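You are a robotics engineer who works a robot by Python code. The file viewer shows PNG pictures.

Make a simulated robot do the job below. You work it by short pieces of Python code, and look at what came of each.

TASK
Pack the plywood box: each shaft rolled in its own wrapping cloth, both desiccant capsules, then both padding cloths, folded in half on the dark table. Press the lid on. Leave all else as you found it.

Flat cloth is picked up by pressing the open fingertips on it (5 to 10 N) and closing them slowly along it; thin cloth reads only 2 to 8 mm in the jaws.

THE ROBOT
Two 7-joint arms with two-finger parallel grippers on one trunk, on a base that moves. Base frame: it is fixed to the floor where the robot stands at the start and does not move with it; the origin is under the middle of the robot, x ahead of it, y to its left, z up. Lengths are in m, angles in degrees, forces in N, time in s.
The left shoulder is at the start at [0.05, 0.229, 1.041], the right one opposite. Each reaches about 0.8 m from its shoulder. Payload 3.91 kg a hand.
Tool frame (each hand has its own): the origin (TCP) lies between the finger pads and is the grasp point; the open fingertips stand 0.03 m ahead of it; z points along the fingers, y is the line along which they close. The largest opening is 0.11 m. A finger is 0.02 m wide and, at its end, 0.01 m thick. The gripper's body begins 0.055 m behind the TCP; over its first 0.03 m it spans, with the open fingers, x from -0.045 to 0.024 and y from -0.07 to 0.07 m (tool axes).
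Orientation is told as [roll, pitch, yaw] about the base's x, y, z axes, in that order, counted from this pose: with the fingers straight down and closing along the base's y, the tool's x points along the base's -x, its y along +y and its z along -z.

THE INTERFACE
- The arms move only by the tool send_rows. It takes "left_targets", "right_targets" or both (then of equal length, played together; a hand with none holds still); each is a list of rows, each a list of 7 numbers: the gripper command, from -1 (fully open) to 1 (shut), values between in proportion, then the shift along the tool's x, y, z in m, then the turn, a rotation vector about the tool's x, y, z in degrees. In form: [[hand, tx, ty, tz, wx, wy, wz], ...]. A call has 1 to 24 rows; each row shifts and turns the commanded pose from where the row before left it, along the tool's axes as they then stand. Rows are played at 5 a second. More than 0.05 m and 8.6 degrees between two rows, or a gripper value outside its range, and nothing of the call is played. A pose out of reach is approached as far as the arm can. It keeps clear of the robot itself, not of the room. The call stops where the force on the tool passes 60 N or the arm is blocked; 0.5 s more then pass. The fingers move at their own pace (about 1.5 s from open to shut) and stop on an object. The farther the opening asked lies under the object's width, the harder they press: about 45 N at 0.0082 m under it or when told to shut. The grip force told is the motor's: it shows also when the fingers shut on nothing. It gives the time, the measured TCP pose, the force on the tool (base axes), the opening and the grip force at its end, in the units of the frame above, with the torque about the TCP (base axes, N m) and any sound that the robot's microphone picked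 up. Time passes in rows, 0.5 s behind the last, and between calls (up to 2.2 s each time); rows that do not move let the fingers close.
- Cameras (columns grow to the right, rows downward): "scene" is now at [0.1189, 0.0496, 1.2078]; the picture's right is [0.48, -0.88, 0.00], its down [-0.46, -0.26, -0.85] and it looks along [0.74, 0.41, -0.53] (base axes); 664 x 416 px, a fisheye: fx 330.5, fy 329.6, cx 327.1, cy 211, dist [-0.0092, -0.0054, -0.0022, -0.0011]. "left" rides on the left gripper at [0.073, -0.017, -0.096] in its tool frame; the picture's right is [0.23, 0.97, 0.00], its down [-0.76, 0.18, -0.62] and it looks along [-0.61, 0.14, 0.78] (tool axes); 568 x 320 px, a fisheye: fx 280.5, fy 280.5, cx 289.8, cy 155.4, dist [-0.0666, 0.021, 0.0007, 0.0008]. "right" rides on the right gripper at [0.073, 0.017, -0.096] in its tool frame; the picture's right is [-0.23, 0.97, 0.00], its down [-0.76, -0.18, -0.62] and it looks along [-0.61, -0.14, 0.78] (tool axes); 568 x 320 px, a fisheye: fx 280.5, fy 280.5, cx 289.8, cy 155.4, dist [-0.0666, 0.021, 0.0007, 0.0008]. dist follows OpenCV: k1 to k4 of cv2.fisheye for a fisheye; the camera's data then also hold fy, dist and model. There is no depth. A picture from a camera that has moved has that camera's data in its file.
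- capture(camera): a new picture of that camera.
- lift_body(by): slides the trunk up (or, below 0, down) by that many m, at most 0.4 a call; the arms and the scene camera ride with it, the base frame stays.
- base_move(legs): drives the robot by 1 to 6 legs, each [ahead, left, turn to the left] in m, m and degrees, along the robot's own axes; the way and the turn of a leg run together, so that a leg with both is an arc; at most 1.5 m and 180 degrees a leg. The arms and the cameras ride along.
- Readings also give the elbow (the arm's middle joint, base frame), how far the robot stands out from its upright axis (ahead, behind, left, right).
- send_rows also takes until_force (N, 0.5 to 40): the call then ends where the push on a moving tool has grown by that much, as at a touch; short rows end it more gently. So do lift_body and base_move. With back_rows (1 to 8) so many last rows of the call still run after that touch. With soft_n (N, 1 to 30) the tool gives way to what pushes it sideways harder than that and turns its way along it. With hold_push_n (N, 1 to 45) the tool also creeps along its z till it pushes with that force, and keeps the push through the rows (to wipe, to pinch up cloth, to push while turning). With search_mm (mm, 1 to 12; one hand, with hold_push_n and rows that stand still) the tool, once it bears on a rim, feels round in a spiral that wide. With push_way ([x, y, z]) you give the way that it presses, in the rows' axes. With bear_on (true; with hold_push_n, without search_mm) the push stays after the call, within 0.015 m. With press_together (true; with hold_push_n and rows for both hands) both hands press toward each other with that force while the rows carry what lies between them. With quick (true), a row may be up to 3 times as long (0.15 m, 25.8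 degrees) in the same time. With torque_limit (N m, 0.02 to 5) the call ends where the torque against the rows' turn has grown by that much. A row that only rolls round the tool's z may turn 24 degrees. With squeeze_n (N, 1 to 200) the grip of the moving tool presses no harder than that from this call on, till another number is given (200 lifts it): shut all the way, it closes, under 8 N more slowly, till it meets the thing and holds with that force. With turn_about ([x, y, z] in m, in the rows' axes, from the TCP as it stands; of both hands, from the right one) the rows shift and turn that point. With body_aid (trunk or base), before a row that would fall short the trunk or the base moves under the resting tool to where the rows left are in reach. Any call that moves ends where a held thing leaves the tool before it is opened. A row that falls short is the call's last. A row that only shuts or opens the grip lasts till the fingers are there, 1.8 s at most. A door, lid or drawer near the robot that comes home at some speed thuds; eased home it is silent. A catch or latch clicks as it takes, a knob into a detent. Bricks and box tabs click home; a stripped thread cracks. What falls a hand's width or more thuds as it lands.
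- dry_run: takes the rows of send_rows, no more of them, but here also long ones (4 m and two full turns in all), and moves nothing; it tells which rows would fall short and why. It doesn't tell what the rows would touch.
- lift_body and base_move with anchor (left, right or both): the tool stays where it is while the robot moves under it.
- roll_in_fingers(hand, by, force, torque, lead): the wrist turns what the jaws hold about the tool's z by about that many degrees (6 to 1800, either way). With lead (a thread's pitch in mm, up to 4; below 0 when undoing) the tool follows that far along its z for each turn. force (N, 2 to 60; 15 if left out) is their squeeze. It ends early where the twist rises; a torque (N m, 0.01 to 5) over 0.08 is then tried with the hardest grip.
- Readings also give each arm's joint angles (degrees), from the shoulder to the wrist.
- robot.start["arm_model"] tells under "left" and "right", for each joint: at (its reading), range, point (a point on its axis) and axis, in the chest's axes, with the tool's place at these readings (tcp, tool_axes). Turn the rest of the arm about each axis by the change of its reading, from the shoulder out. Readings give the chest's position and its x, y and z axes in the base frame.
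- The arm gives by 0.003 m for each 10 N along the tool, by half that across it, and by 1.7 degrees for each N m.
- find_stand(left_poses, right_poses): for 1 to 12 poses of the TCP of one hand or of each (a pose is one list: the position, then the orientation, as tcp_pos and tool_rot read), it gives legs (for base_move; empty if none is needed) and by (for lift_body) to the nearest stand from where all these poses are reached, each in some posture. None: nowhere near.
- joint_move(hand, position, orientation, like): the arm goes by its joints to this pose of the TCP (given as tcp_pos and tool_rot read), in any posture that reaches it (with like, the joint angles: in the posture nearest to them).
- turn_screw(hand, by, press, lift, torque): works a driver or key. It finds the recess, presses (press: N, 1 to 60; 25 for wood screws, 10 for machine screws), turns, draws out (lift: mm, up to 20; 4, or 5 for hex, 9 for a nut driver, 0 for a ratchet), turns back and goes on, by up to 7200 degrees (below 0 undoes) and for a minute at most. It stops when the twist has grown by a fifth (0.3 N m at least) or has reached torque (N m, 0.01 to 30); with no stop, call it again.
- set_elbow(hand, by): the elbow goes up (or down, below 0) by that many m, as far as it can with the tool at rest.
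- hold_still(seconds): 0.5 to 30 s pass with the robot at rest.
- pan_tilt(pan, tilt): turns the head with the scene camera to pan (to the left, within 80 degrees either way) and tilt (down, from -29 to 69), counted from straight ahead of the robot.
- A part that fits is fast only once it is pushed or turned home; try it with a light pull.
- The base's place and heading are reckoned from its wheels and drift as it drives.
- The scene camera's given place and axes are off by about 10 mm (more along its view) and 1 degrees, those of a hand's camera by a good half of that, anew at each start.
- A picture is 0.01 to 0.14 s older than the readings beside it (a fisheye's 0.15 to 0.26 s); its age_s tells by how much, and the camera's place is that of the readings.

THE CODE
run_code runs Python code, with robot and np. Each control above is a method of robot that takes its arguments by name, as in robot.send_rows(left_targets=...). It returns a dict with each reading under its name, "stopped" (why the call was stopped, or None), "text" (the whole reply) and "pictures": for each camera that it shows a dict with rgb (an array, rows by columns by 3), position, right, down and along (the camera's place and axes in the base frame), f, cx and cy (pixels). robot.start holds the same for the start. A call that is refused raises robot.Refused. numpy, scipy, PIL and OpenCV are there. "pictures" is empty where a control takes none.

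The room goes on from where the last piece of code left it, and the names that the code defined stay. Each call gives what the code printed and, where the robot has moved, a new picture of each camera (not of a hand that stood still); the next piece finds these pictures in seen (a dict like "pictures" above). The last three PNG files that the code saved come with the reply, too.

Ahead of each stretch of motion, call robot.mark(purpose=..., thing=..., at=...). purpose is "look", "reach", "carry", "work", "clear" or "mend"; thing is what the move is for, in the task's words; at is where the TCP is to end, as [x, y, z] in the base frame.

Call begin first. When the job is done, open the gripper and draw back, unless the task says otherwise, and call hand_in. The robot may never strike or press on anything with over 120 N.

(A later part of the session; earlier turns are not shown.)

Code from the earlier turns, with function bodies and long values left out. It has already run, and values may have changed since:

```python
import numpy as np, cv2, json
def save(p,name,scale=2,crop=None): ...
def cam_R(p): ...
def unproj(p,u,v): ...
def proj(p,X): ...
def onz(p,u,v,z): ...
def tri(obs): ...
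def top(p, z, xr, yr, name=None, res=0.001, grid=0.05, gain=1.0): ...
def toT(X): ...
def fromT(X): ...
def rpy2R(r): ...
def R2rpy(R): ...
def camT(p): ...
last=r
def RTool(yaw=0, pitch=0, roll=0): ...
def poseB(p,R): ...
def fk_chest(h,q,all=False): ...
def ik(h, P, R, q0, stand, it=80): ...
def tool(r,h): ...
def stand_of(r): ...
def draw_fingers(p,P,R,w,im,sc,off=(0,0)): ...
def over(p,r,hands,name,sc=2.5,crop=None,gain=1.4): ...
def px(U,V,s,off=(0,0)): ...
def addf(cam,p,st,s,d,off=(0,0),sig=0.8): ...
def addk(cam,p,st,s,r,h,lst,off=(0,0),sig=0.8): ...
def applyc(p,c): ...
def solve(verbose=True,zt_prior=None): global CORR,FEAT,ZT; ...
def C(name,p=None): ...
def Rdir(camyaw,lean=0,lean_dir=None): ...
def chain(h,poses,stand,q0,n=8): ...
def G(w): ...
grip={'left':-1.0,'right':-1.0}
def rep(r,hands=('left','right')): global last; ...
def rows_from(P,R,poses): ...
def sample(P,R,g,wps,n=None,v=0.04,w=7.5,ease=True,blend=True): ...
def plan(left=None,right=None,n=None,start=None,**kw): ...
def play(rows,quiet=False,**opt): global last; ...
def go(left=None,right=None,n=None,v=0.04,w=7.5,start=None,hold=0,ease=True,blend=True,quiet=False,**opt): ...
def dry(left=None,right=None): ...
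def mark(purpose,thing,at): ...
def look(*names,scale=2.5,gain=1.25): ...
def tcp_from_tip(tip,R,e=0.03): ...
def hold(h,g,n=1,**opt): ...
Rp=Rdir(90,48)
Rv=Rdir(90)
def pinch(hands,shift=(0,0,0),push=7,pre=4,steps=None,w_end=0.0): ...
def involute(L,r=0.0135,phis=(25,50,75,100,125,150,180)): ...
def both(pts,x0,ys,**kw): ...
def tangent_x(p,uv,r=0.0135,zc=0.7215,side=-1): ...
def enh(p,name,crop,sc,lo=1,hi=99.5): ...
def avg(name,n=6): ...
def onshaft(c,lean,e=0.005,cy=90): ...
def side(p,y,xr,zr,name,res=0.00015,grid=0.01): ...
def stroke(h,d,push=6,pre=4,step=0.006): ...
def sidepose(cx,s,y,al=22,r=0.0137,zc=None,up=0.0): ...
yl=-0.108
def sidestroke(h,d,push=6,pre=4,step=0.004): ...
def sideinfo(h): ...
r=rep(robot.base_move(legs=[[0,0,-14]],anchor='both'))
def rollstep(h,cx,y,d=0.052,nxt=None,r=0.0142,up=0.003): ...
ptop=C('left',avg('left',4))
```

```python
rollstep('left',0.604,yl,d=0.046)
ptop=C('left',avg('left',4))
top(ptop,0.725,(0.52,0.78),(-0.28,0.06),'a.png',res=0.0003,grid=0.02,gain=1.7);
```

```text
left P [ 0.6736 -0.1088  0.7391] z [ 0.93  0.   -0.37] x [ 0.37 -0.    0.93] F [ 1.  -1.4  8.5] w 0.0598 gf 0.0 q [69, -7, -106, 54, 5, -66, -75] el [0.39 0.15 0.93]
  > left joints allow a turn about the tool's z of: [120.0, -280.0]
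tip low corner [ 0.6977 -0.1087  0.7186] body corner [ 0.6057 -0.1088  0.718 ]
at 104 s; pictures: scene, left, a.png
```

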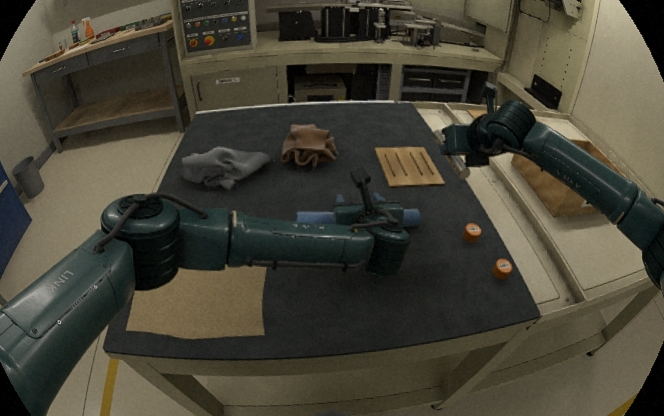

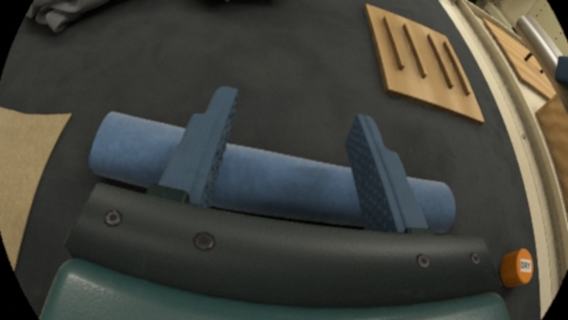

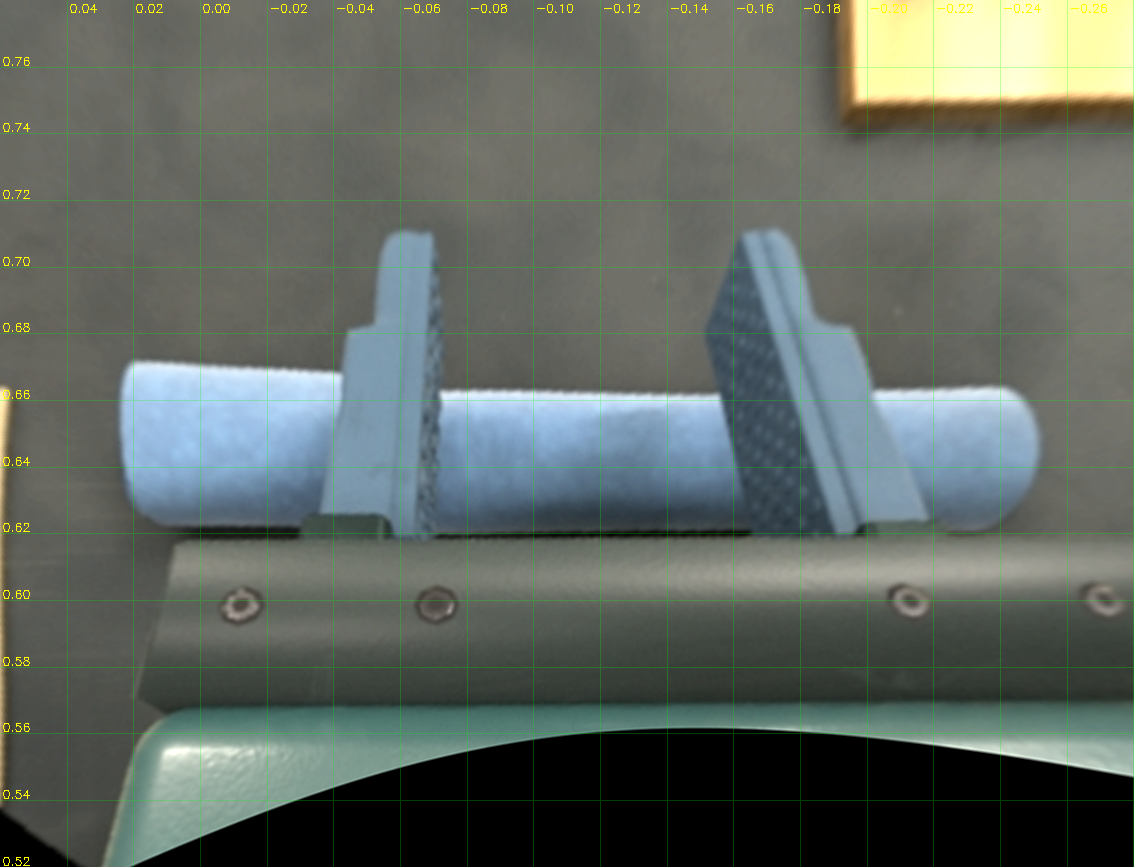

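```python
tip=np.array([0.501,0.199,0.726])
WL=[([0.61,-0.05,0.82],Rdir(5,60),None),([0.50,0.2,0.84],Rdir(50,25,10),G(0.04)),([0.42,0.32,0.82],Rv,G(0.028))]
WR=[([0.66,-0.27,0.86],Rdir(10,48),None),(tcp_from_tip([0.58,-0.05,0.82],Rdir(60,48)),Rdir(60,48),None),(tcp_from_tip(tip+[0,-0.02,0.055],Rp),Rp,None),(tcp_from_tip(tip+[0,0,0.012],Rp),Rp,None)]
t=dry(left=WL+[(None,None,None)],right=WR)
if 'every row' in t:
    mark('carry','second shaft onto the tan wrapping cloth',tcp_from_tip(tip,Rp))
    go(left=WL,right=WR,v=0.036)
    look('scene')
    top(C('scene'),0.709,(0.36,0.72),(-0.3,0.38),'a.png',res=0.0006,grid=0.02,gain=1.4)
    top(C('right'),0.709,(0.36,0.72),(0.02,0.38),'b.png',res=0.0005,grid=0.02)
```

```text
DRY: every row is in reach
left P [0.4205 0.3217 0.819 ] z [-0.  0. -1.] x [0. 1. 0.] F [0. 0. 0.] w 0.0278 gf 0.0 q [60, 81, -65, 124, 84, -89, -44] el [0.2  0.52 1.02]
right P [0.5005 0.1772 0.7577] z [ 0.    0.74 -0.67] x [0.   0.67 0.74] F [-0.4  0.3 -6.2] w 0.0245 gf 45.4 q [64, -1, -84, 69, -90, 45, -37] el [ 0.36 -0.23  0.91]
  > left joints allow a turn about the tool's z of: [120.0, -210.0]
  > right joints allow a turn about the tool's z of: [210.0, -130.0]
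at 108 s; pictures: scene, right, left, scene.png, a.png, b.png
```

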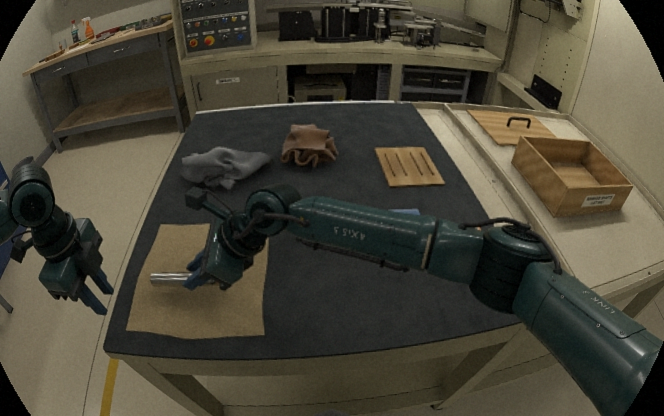

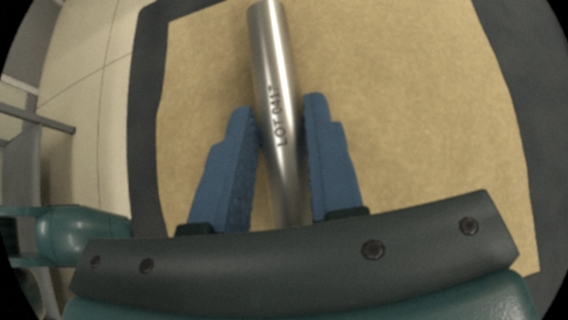

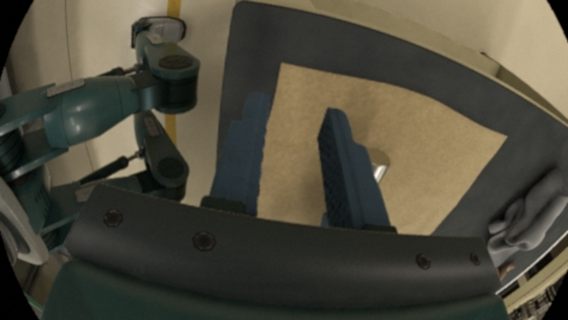

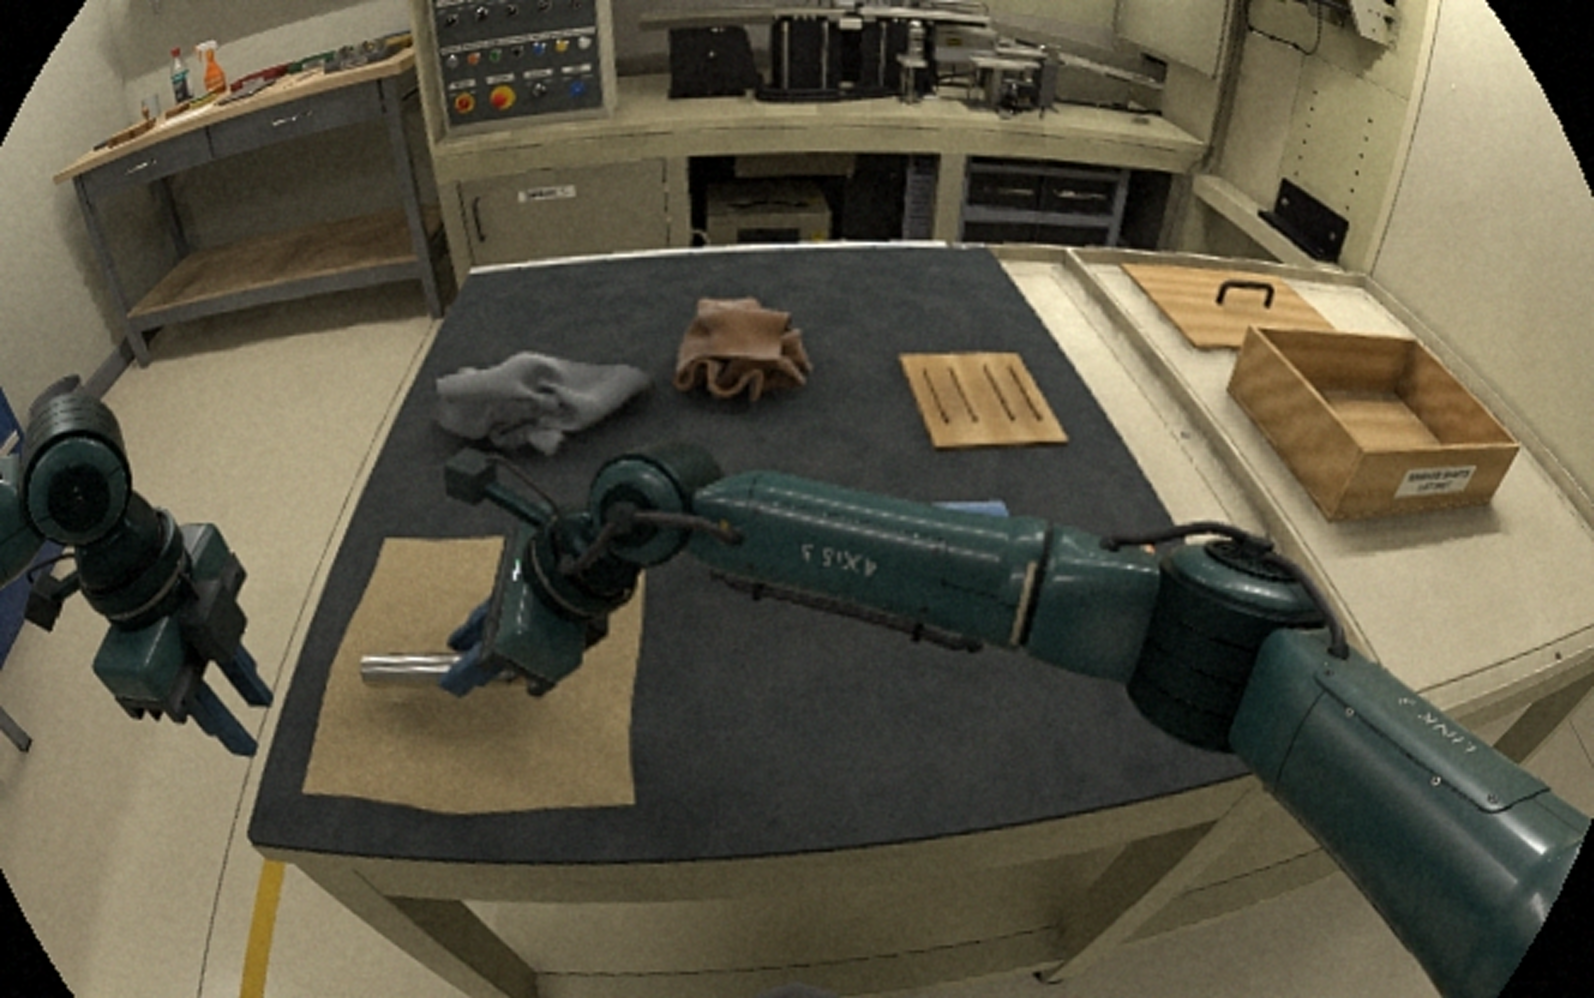

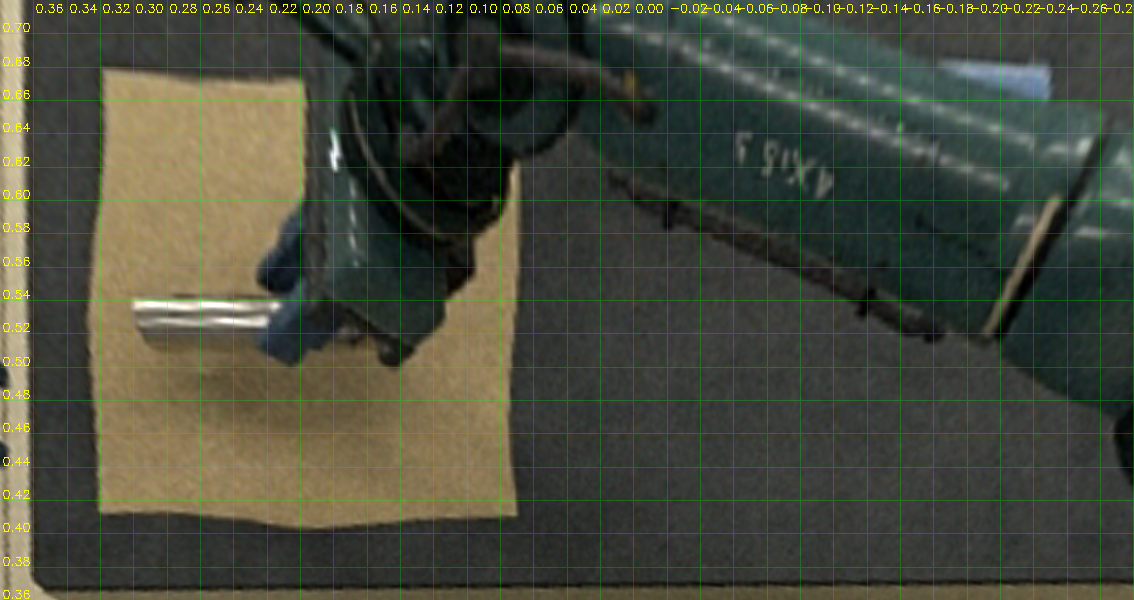

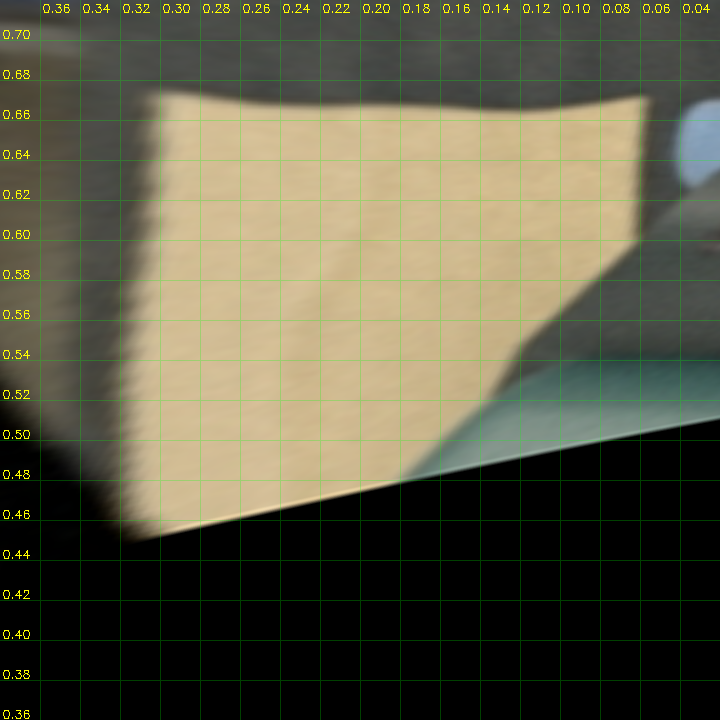

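```python
p_box=seen['scene']; st_box=last
P,R=tool(last,'right')
go(right=[(P+[0,-0.004,-0.011],R,None)],v=0.006,quiet=True)
r=go(right=[(P+[0,-0.004,-0.025],R,None)],v=0.002,ease=False,until_force=6.5)
P,R=tool(last,'right'); print('tip',P+R[:,2]*0.03)
WR=[(P+[0,-0.004,0.04],R,None),([0.445,0.112,0.785],Rv,G(0.028)),([0.430,0.110,0.755],Rv,None)]
WL=[([0.425,0.31,0.81],Rv,None),([0.43,0.285,0.78],Rv,None),([0.433,0.280,0.757],Rv,None)]
t=dry(left=WL,right=WR)
if 'every row' in t and r['stopped']:
    mark('clear','second shaft',P+[0,0,0.04])
    hold('right',G(0.036),1,quiet=True)
    mark('reach','near edge of the tan wrapping cloth',[0.43,0.11,0.755])
    go(left=WL,right=WR,v=0.025)
    avg('right',1);avg('left',1)
    a=top(C('right'),0.708,(0.37,0.57),(0.03,0.20),'a.png',res=0.0003,grid=0.01)
    b=top(C('left'),0.712,(0.37,0.57),(0.19,0.36),'b.png',res=0.0003,grid=0.01)
```

```text
STOPPED: stopped in row 6 (right hand): the force on the tool changed by as much as was asked; the commanded pose now lies on the row's line, as far along as the tool got
right P [0.5005 0.1725 0.7418] z [ 0.    0.74 -0.67] x [0.   0.67 0.74] F [ 0.4  0.5 -2.6] w 0.0245 gf 44.6 q [62, -1, -84, 68, -90, 44, -39] el [ 0.35 -0.23  0.9 ]
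  > right joints allow a turn about the tool's z of: [210.0, -130.0]
  > stopped in row 6 (right hand): the force on the tool changed by as much as was asked; the commanded pose now lies on the row's line, as far along as the tool got
tip [0.5005 0.1948 0.7218]
DRY: every row is in reach
left P [0.433  0.2796 0.7572] z [-0. -0. -1.] x [ 0.  1. -0.] F [ 0.2  0.2 -0.1] w 0.0278 gf 0.1 q [55, 71, -69, 120, 74, -84, -38] el [0.24 0.5  0.98]
right P [0.4304 0.1095 0.7546] z [-0.01 -0.   -1.  ] x [-0.  1. -0.] F [-0.2 -0.1 -0.3] w 0.0274 gf 0.0 q [83, -10, -100, 77, -95, 80, -6] el [ 0.38 -0.18  1.  ]
  > left joints allow a turn about the tool's z of: [130.0, -210.0]
  > right joints allow a turn about the tool's z of: [180.0, -160.0]
at 114 s; pictures: scene, right, left, a.png, b.png
```

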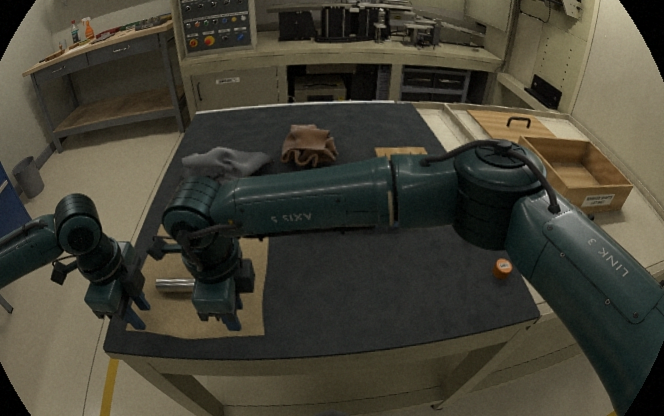

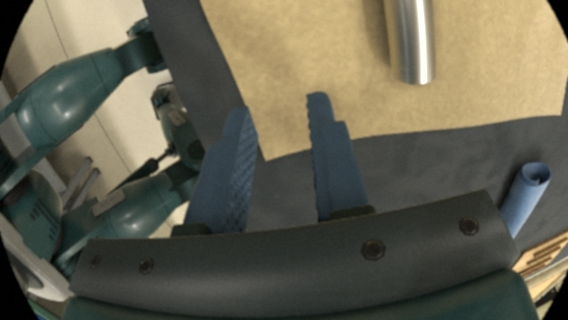

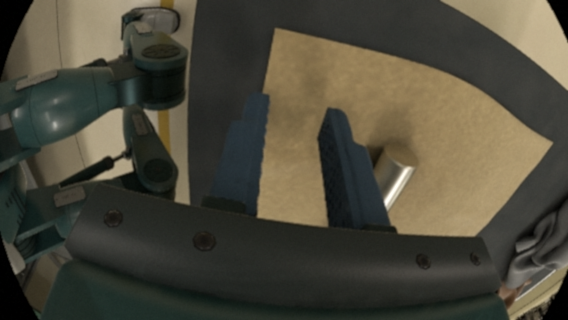

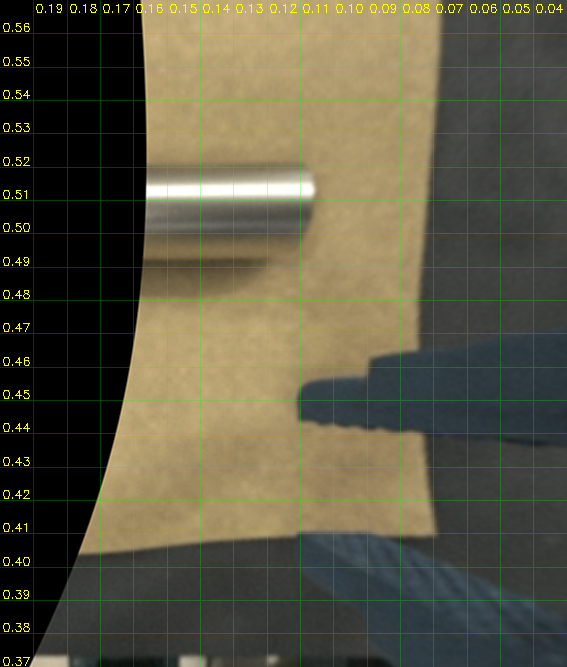

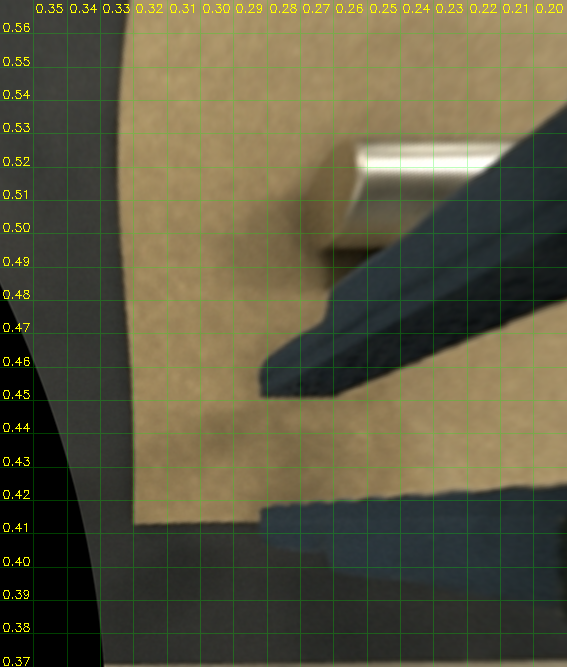

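```python
enh(avg('right',6),'c.png',(490,145,568,245),8)
t=dry(right=[([0.552,0.11,0.76],Rv,None),([0.555,0.11,0.785],Rv,None)])
mark('work','near edge of the tan wrapping cloth',[0.44,0.11,0.738])
go(left=[([0.4335,0.279,0.744],Rv,None)],right=[([0.4285,0.112,0.742],Rv,None)],quiet=True)
r=pinch(('left','right'),(0.012,0,0),pre=4)
```

```text
DRY: every row is in reach
left P [0.4433 0.2787 0.7433] z [-0.01  0.   -1.  ] x [0. 1. 0.] F [-4.8  0.1  6.6] w 0.0019 gf 45.0 q [54, 69, -70, 117, 73, -84, -39] el [0.24 0.5  0.97]
right P [0.4376 0.1133 0.7377] z [-0.  0. -1.] x [-0.01  1.    0.  ] F [-5.8 -1.2  7.4] w 0.0019 gf 44.4 q [81, -12, -102, 73, -96, 78, -9] el [ 0.38 -0.17  0.99]
  > left joints allow a turn about the tool's z of: [130.0, -210.0]
  > right joints allow a turn about the tool's z of: [180.0, -160.0]
at 118 s; pictures: scene, right, left, c.png
```

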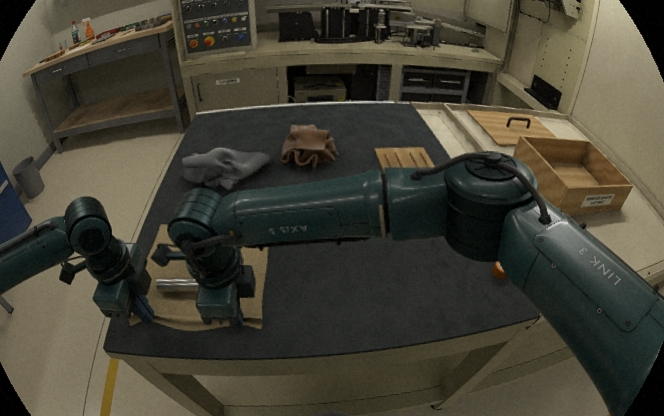

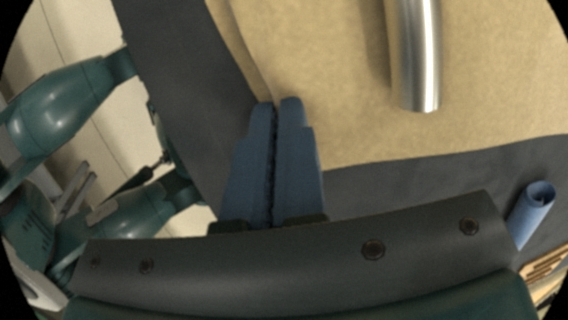

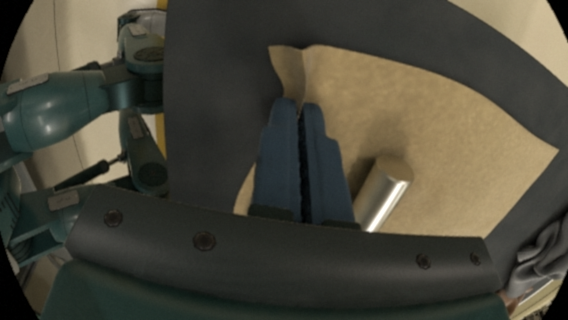

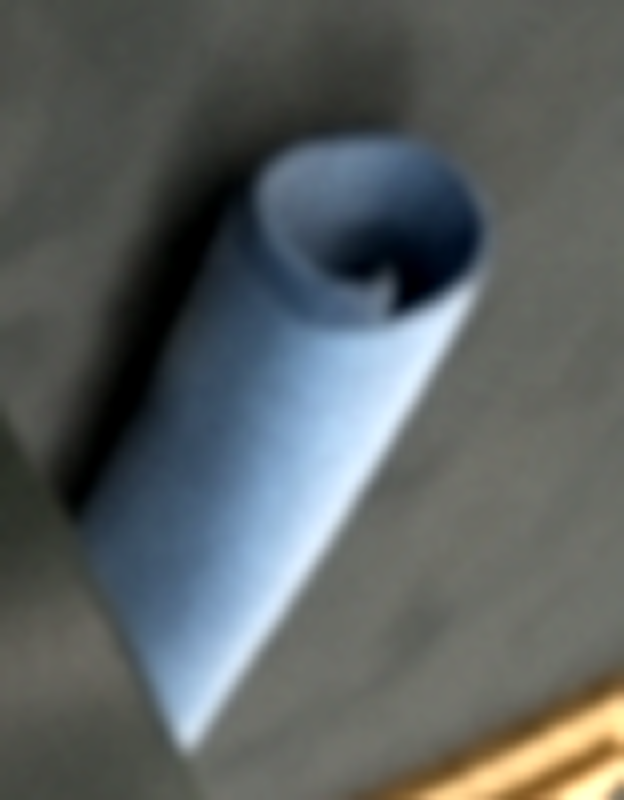

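```python
ZO={'left':0.7133,'right':0.7079}
pts=[(a,b,1) for a,b in involute(0.059)[:-1]]+[(0.014,0.035,1),(0.023,0.027,1),(0.029,0.021,1)]
mark('work','tan wrapping cloth over the shaft',[0.552,0.112,0.78])
both(pts,0.5005,(0.279,0.113),v=0.011,quiet=True)
both([(0.033,0.020,G(0.012)),(0.038,0.019,G(0.022)),(0.054,0.017,G(0.024)),(0.055,0.048,G(0.034))],0.5005,(0.279,0.113),v=0.007)
look('right','left');
```

```text
left P [0.5579 0.2794 0.7917] z [ 0. -0. -1.] x [-0.  1. -0.] F [-0.  -0.1 -0.5] w 0.0336 gf 0.1 q [64, 54, -65, 92, 76, -94, -51] el [0.31 0.45 0.97]
right P [0.5558 0.113  0.7864] z [-0.  0. -1.] x [0. 1. 0.] F [-0.5  0.4 -0.9] w 0.0343 gf 0.1 q [81, -23, -89, 34, -98, 86, -37] el [ 0.36 -0.11  1.  ]
  > left joints allow a turn about the tool's z of: [120.0, -230.0]
  > right joints allow a turn about the tool's z of: [210.0, -130.0]
at 123 s; pictures: scene, right, left, right.png, left.png
```

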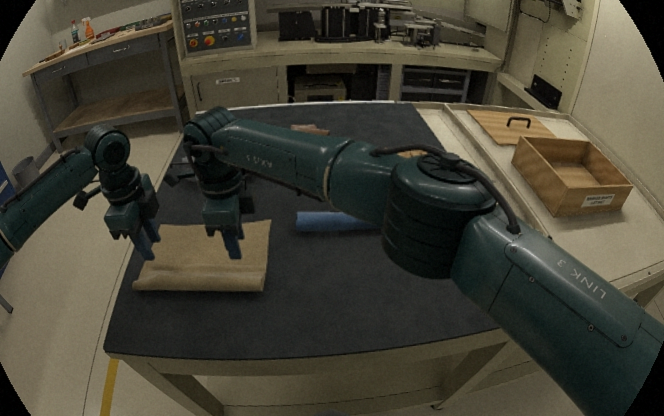

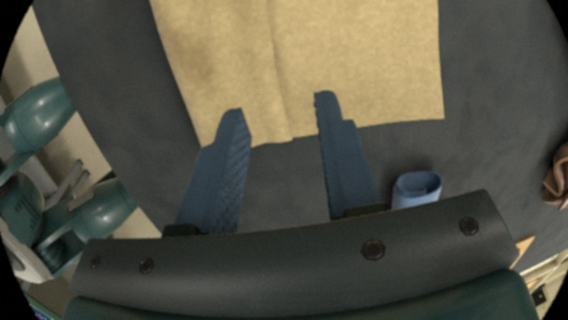

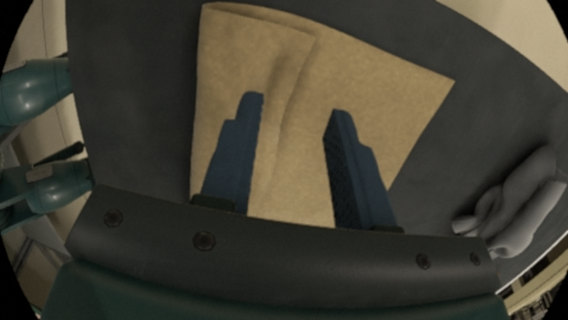

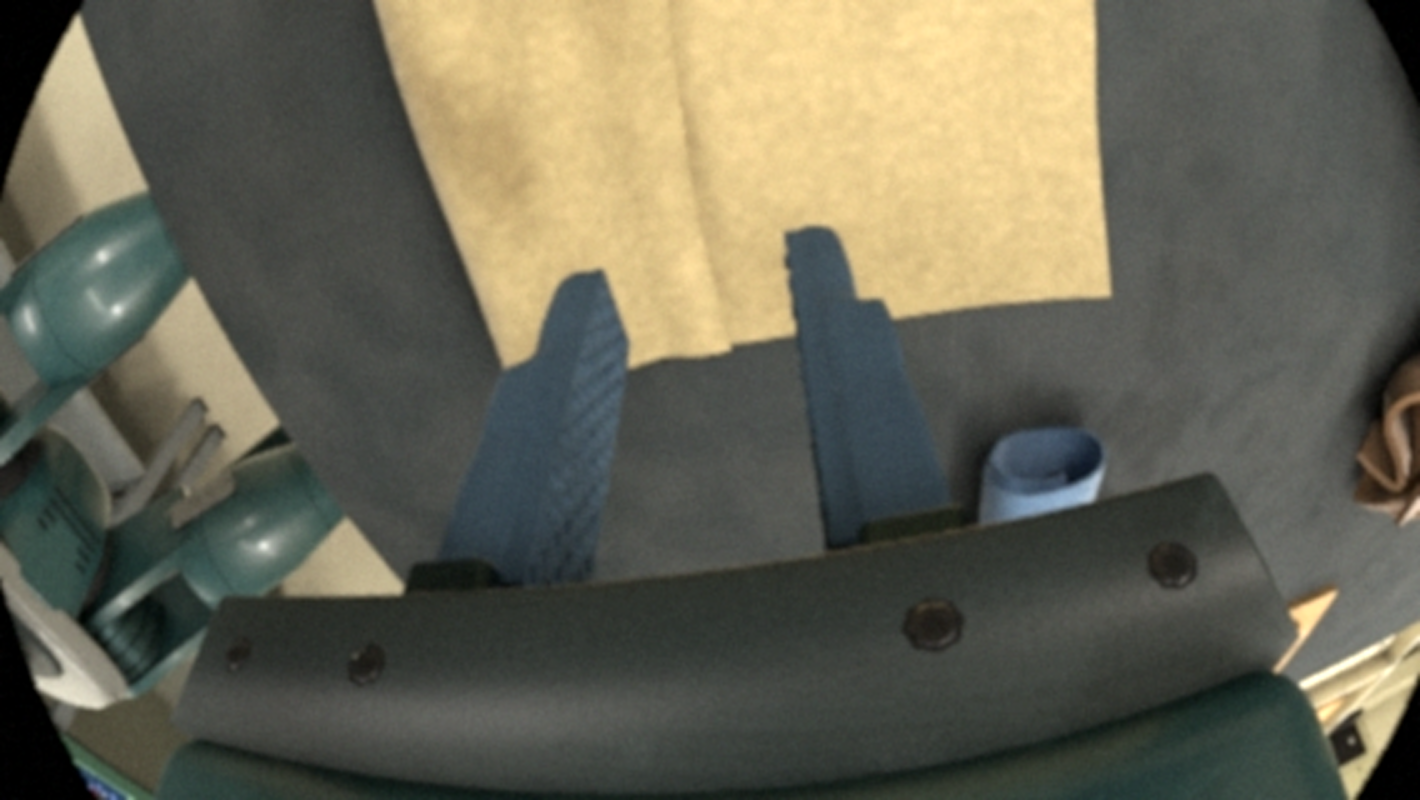

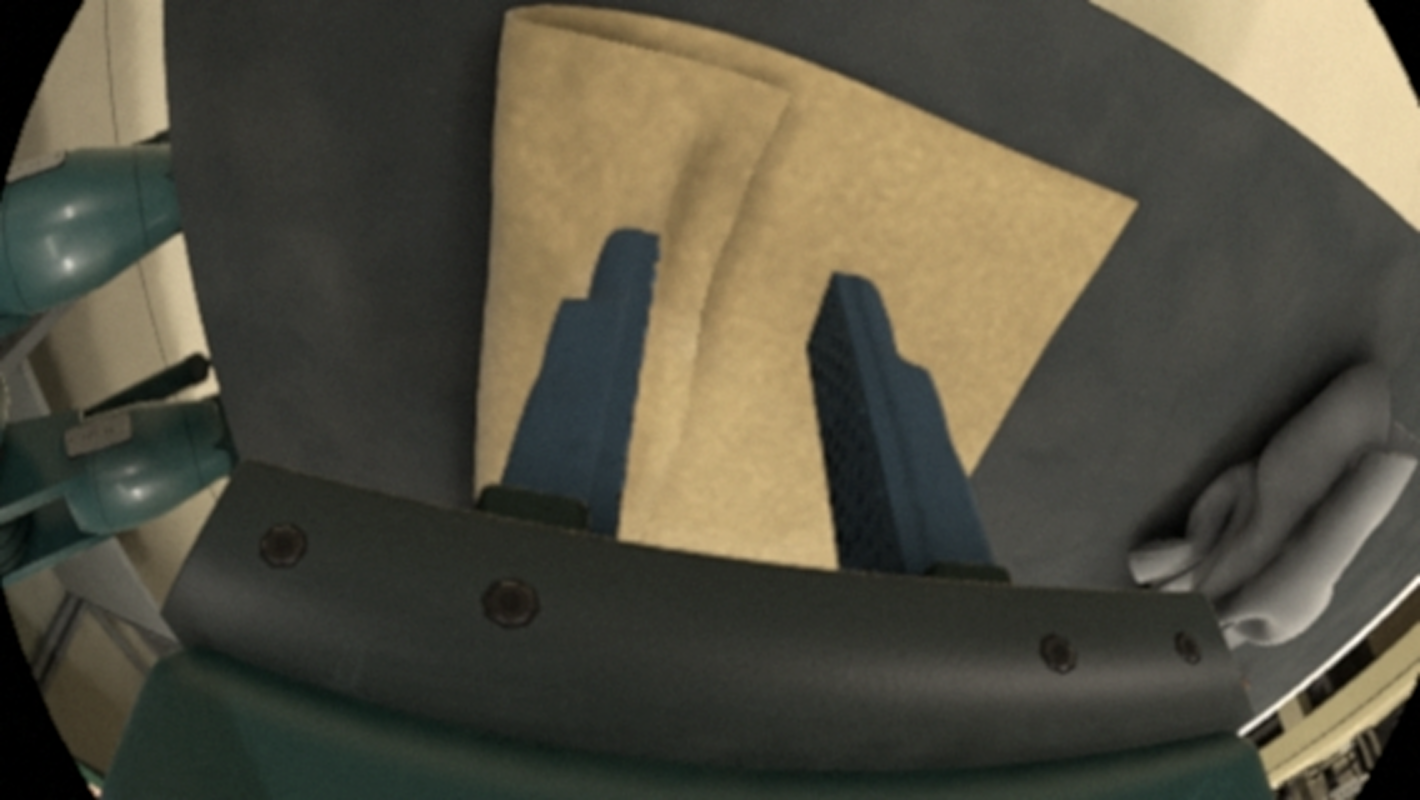

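```python
for uv in[(375,0),(410,130),(455,250)]: print('R',tangent_x(C('right'),px(*uv,2.5)))
for uv in[(484,320),(476,420),(475,490)]: print('L',tangent_x(C('left'),px(*uv,2.5),zc=0.7265))
print('edge',onz(C('right'),*px(680,90,2.5),0.712),onz(C('left'),*px(715,280,2.5),0.717),onz(C('left'),*px(680,450,2.5),0.717))
xs=np.mean([tangent_x(C('left'),px(*uv,2.5),zc=0.7265)[0] for uv in[(476,420),(475,490)]])+0.001
yt=0.190; zs=0.7258
W=[(*onshaft([xs,yt+0.01,0.765],15),G(0.04)),(*onshaft([xs,yt,0.755],15),G(0.04)),(*onshaft([xs,yt,zs],15),G(0.04))]
W2=[(*onshaft([xs+0.002,yt,zs+0.02],-10),1),(*onshaft([xs+0.007,yt,zs+0.025],-38),1),(*onshaft([xs+0.018,yt,zs+0.004],-33),1)]
WR=[([0.54,0.02,0.81],Rdir(30),G(0.06)),([0.53,-0.02,0.80],Rdir(-40,12,90),G(0.09)),([0.52,-0.005,0.778],Rdir(-90,28,90),G(0.11))]
dry(left=W+W2);dry(right=WR)
```

```text
R (np.float64(0.509), np.float64(0.192))
R (np.float64(0.5058), np.float64(0.157))
R (np.float64(0.5045), np.float64(0.121))
L (np.float64(0.5088), np.float64(0.235))
L (np.float64(0.5066), np.float64(0.196))
L (np.float64(0.5056), np.float64(0.162))
edge [0.5561 0.1443 0.712 ] [0.557  0.2564 0.717 ] [0.5597 0.1911 0.717 ]
DRY: left hand would fall short: row 4, 5, 6 (row 4: the arm would meet the other arm; short by 0.005 m and 5.0 degrees; the last pose is in reach with the trunk moved by -0.05 m; with body_aid the robot looks for a place from which the rows are in reach)
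DRY: every row is in reach
at 123 s; pictures: scene
```

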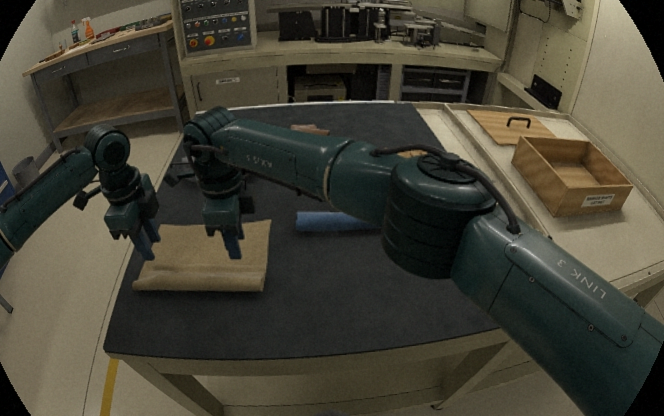

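```python
def go2(left,right,delay={},vl=0.04,vr=0.04,w=7.5,**opt):
    rows={}
    if left is not None: rows.update(plan(left=left,v=vl,w=w))
    if right is not None: rows.update(plan(right=right,v=vr,w=w))
    for h,d in delay.items(): rows[h]=[[grip[h],0,0,0,0,0,0]]*d+rows[h]
    N=max(map(len,rows.values()))
    for h in rows: rows[h]=rows[h]+[[rows[h][-1][0],0,0,0,0,0,0]]*(N-len(rows[h]))
    return play(rows,**opt)
mark('reach','shaft in the tan wrapping cloth',W[-1][0])
go2(W,WR,delay={'left':12},vl=0.014,w=8.2)
hold('left',1.0,2)
dry(left=W2)
side(C('right',avg('right',4)),0.068,(0.47,0.62),(0.69,0.78),'a.png')
look('left');
```

```text
left P [0.5006 0.1896 0.7488] z [ 0.26  0.01 -0.97] x [-0.    1.    0.01] F [-0.2  0.5  0.5] w 0.0396 gf 0.0 q [56, 54, -71, 116, 55, -84, -26] el [0.3  0.45 0.94]
right P [ 0.5197 -0.0051  0.7772] z [-0.    0.47 -0.88] x [-0.   -0.88 -0.47] F [ 0.1 -0.1 -0.6] w 0.1087 gf 0.1 q [64, 18, -71, 85, -100, 74, 145] el [ 0.34 -0.33  0.92]
  > left joints allow a turn about the tool's z of: [150.0, -240.0]
  > right joints allow a turn about the tool's z of: [30.0, -310.0]
left P [0.5004 0.1895 0.7489] z [ 0.26  0.01 -0.97] x [-0.    1.    0.01] F [-0.3 -0.1  0.3] w 0.0262 gf 45.5 q [56, 53, -71, 116, 55, -84, -26] el [0.3  0.45 0.94]
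  > left joints allow a turn about the tool's z of: [150.0, -240.0]
DRY: every row is in reach
at 130 s; pictures: scene, right, left, a.png, left.png
```

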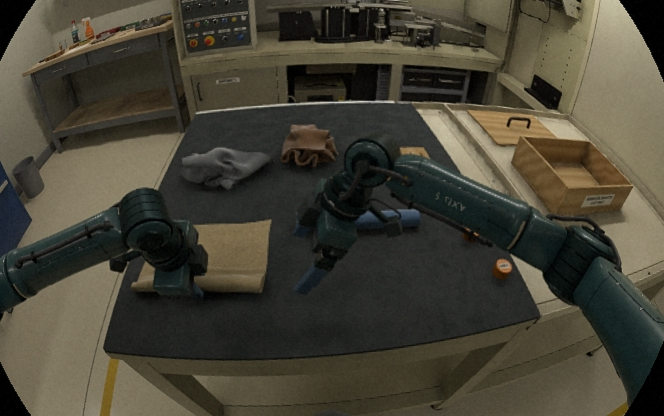

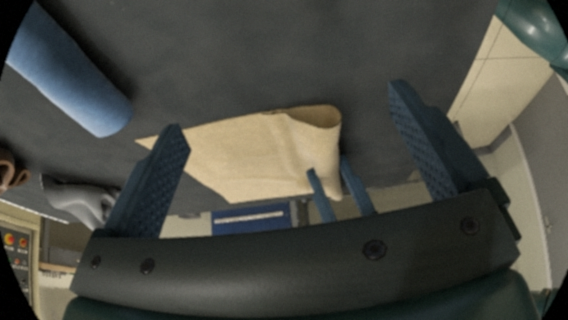

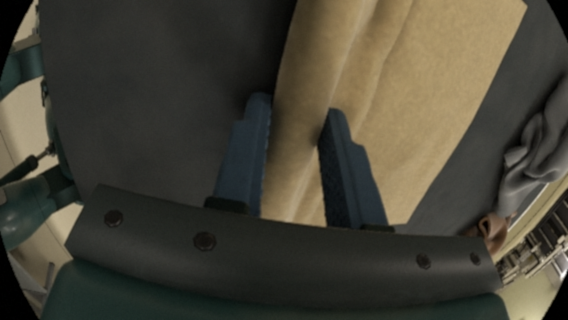

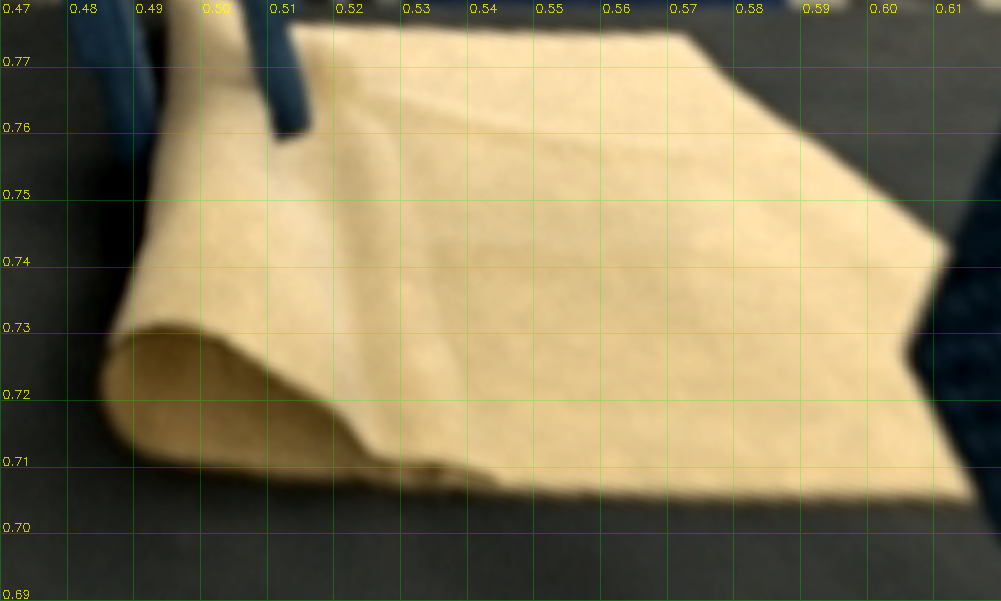

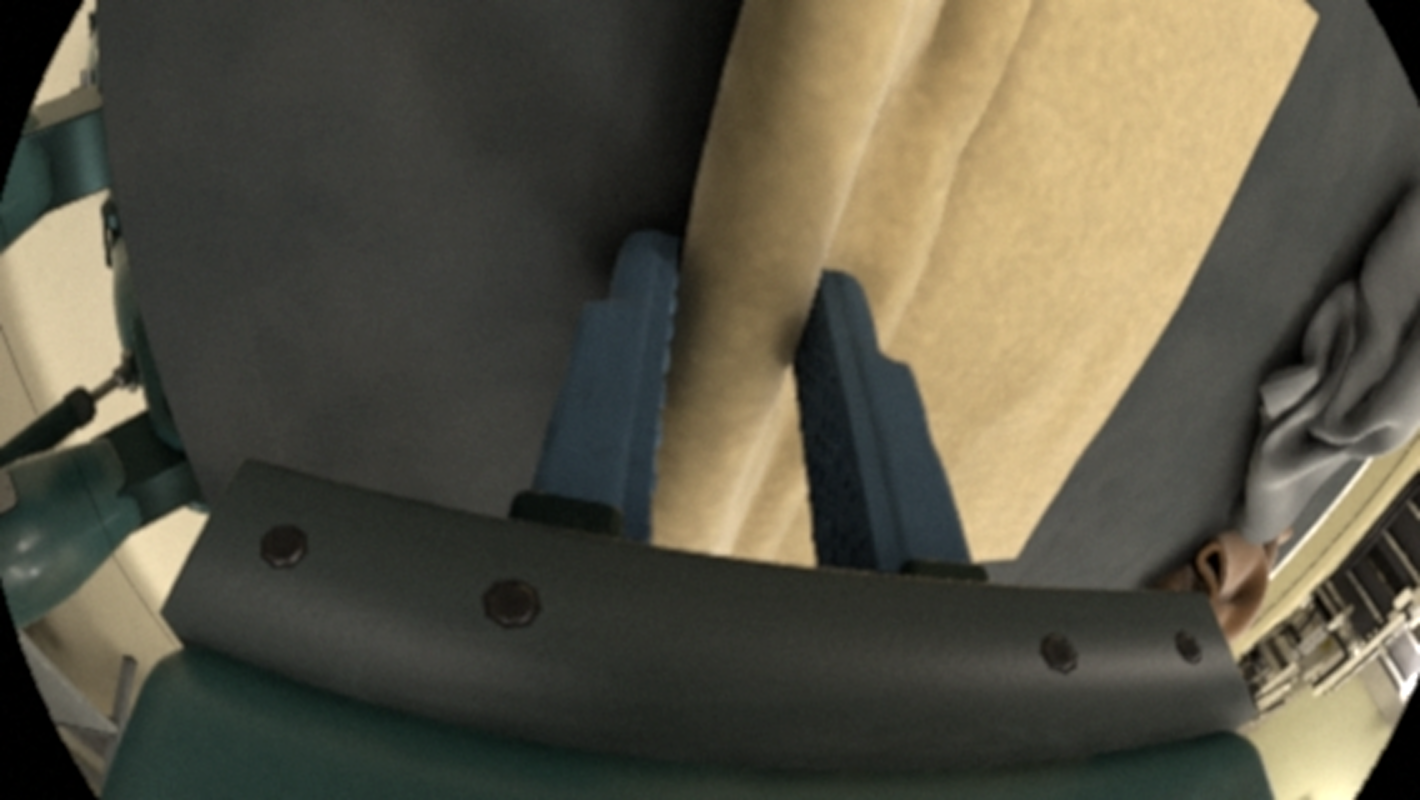

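```python
mark('work','shaft in the tan wrapping cloth',onshaft([xs+0.017,yt,zs+0.004],-35)[0])
go(left=[(*onshaft([xs+0.002,yt,zs+0.02],-10),1),(*onshaft([xs+0.005,yt,zs+0.028],-36),1),(*onshaft([xs+0.008,yt,zs+0.018],-40),1),(*onshaft([xs+0.014,yt,zs+0.010],-37),1)],v=0.008,w=5)
side(C('right',avg('right',4)),0.068,(0.47,0.62),(0.69,0.78),'a.png')
look('left');
```

```text
left P [0.5365 0.1906 0.7563] z [-0.6 -0.  -0.8] x [ 0.    1.   -0.01] F [-0.3  0.6 -4.7] w 0.025 gf 45.4 q [74, 29, -87, 57, 102, -110, -56] el [0.39 0.34 0.97]
  > left joints allow a turn about the tool's z of: [110.0, -230.0]
at 133 s; pictures: scene, left, a.png, left.png
```

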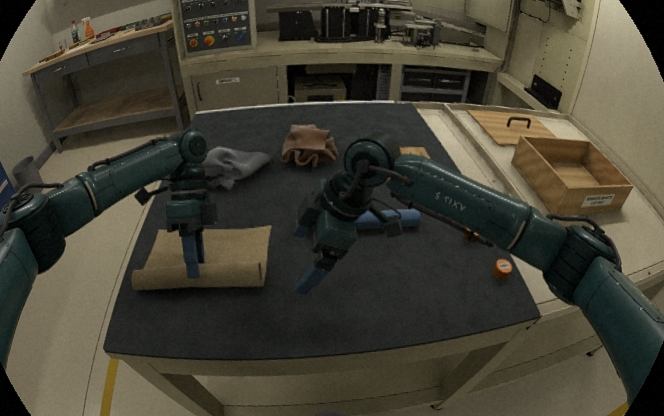

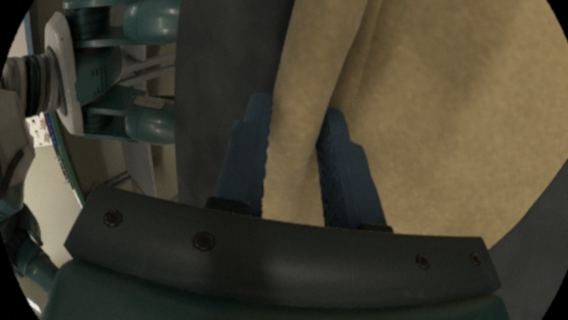

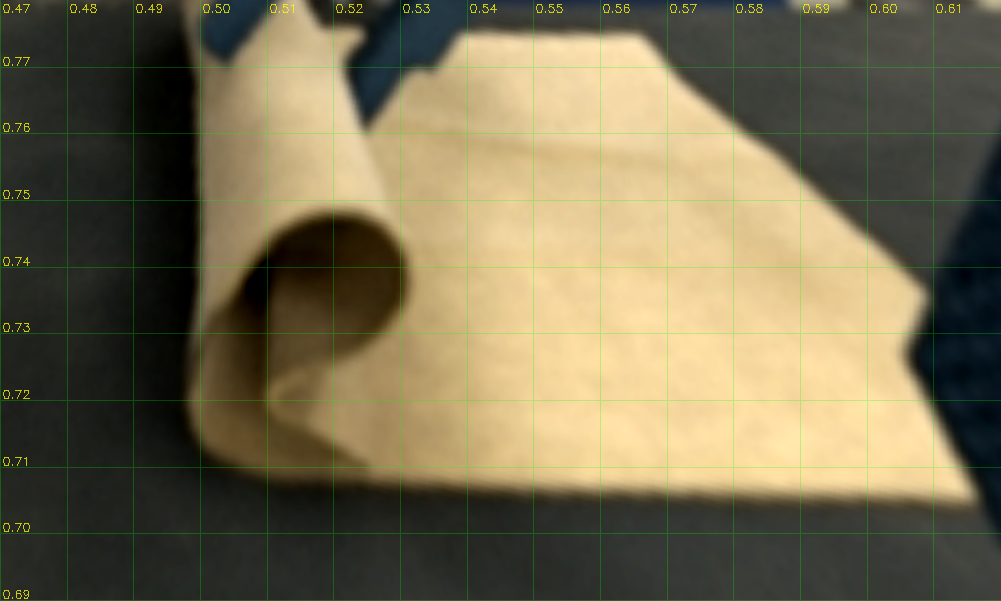

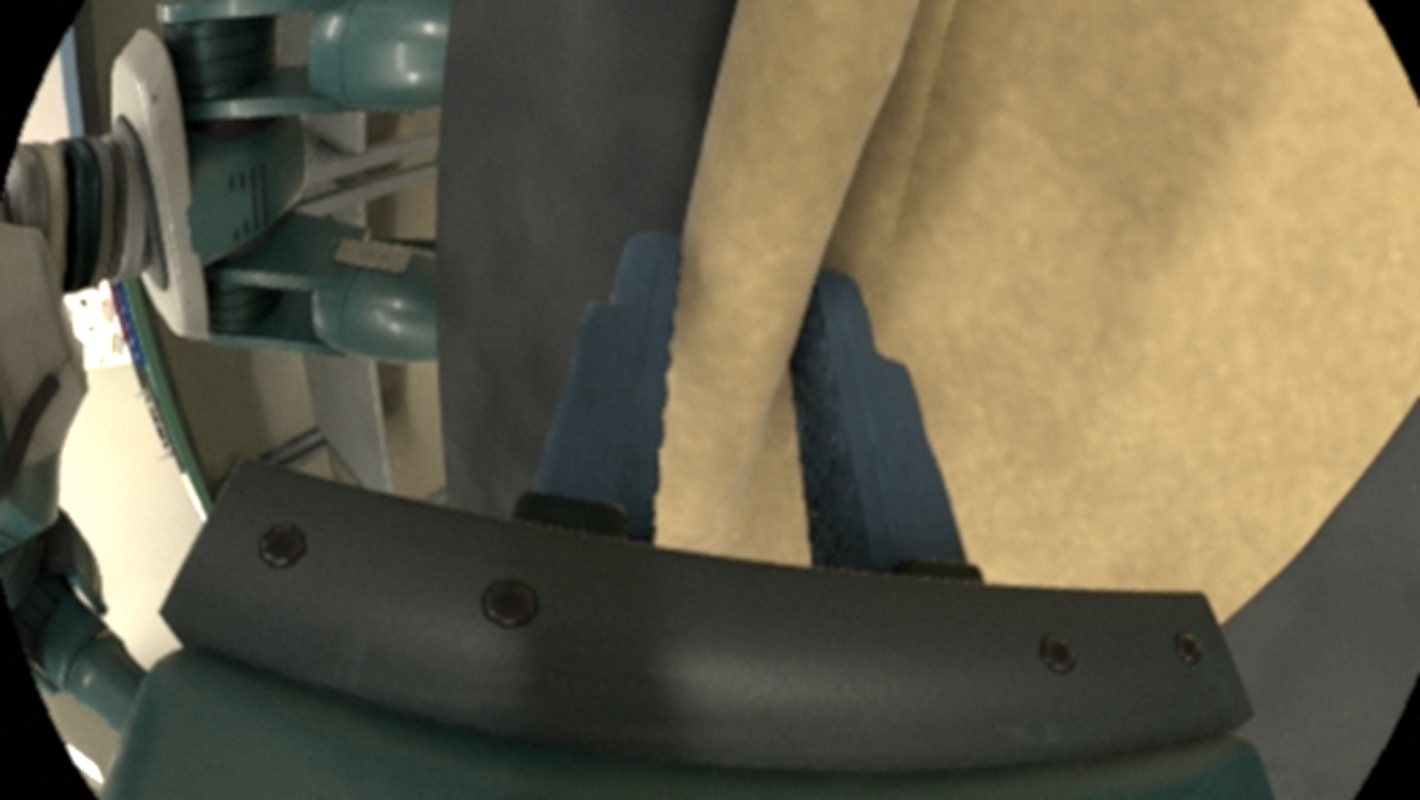

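```python
r=go(left=[(*onshaft([xs+0.017,yt,zs+0.004],-27),1),(*onshaft([xs+0.017,yt,zs-0.006],-25),1)],v=0.002,w=2.5,ease=False,until_force=8)
P,R=tool(last,'left'); print('centre',P+R[:,2]*0.025)
side(C('right',avg('right',2)),0.068,(0.47,0.62),(0.69,0.78),'a.png')
A=sidepose(0.505,0.0,yt,up=0.02)
WL=[([0.52,yt+0.005,0.80],Rdir(75,5,0),G(0.045)),([0.49,yt,0.80],Rdir(35,42,10),G(0.06)),(*A,G(0.06))]
t=dry(left=[(P-R[:,2]*0.024,R,None)]+WL+[(*sidepose(0.66,0.05,yt),None)])
if r['stopped'] and 'every row' in t:
    mark('reach','tan roll',A[0])
    go(left=[(P-R[:,1]*0.002,R,G(0.032)),(P-R[:,1]*0.002-R[:,2]*0.004,R,G(0.034)),(P-R[:,1]*0.002-R[:,2]*0.024,R,G(0.034))],v=0.005,quiet=True)
    go(left=WL,w=8.2)
    side(C('right',avg('right',4)),0.068,(0.47,0.62),(0.69,0.78),'b.png')
    top(C('left',avg('left',4)),0.725,(0.44,0.70),(0.02,0.36),'c.png',res=0.0003,grid=0.02,gain=1.3)
```

```text
STOPPED: stopped in row 8 (left hand): the force on the tool changed by as much as was asked; the commanded pose now lies on the row's line, as far along as the tool got
left P [0.5361 0.1902 0.7515] z [-0.45  0.   -0.89] x [-0.01  1.    0.01] F [-1.9  0.7 -1.3] w 0.025 gf 44.8 q [74, 35, -86, 69, 97, -102, -49] el [0.38 0.36 0.97]
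  > left joints allow a turn about the tool's z of: [120.0, -220.0]
  > stopped in row 8 (left hand): the force on the tool changed by as much as was asked; the commanded pose now lies on the row's line, as far along as the tool got
centre [0.5248 0.1903 0.7292]
DRY: every row is in reach
left P [0.4851 0.1892 0.7788] z [ 0.93 -0.   -0.37] x [ 0.37 -0.01  0.93] F [-0.3 -0.3  0.1] w 0.0595 gf 0.0 q [72, 57, -120, 133, -20, -84, -68] el [0.31 0.46 0.98]
  > left joints allow a turn about the tool's z of: [120.0, -340.0]
at 141 s; pictures: scene, left, a.png, b.png, c.png
```

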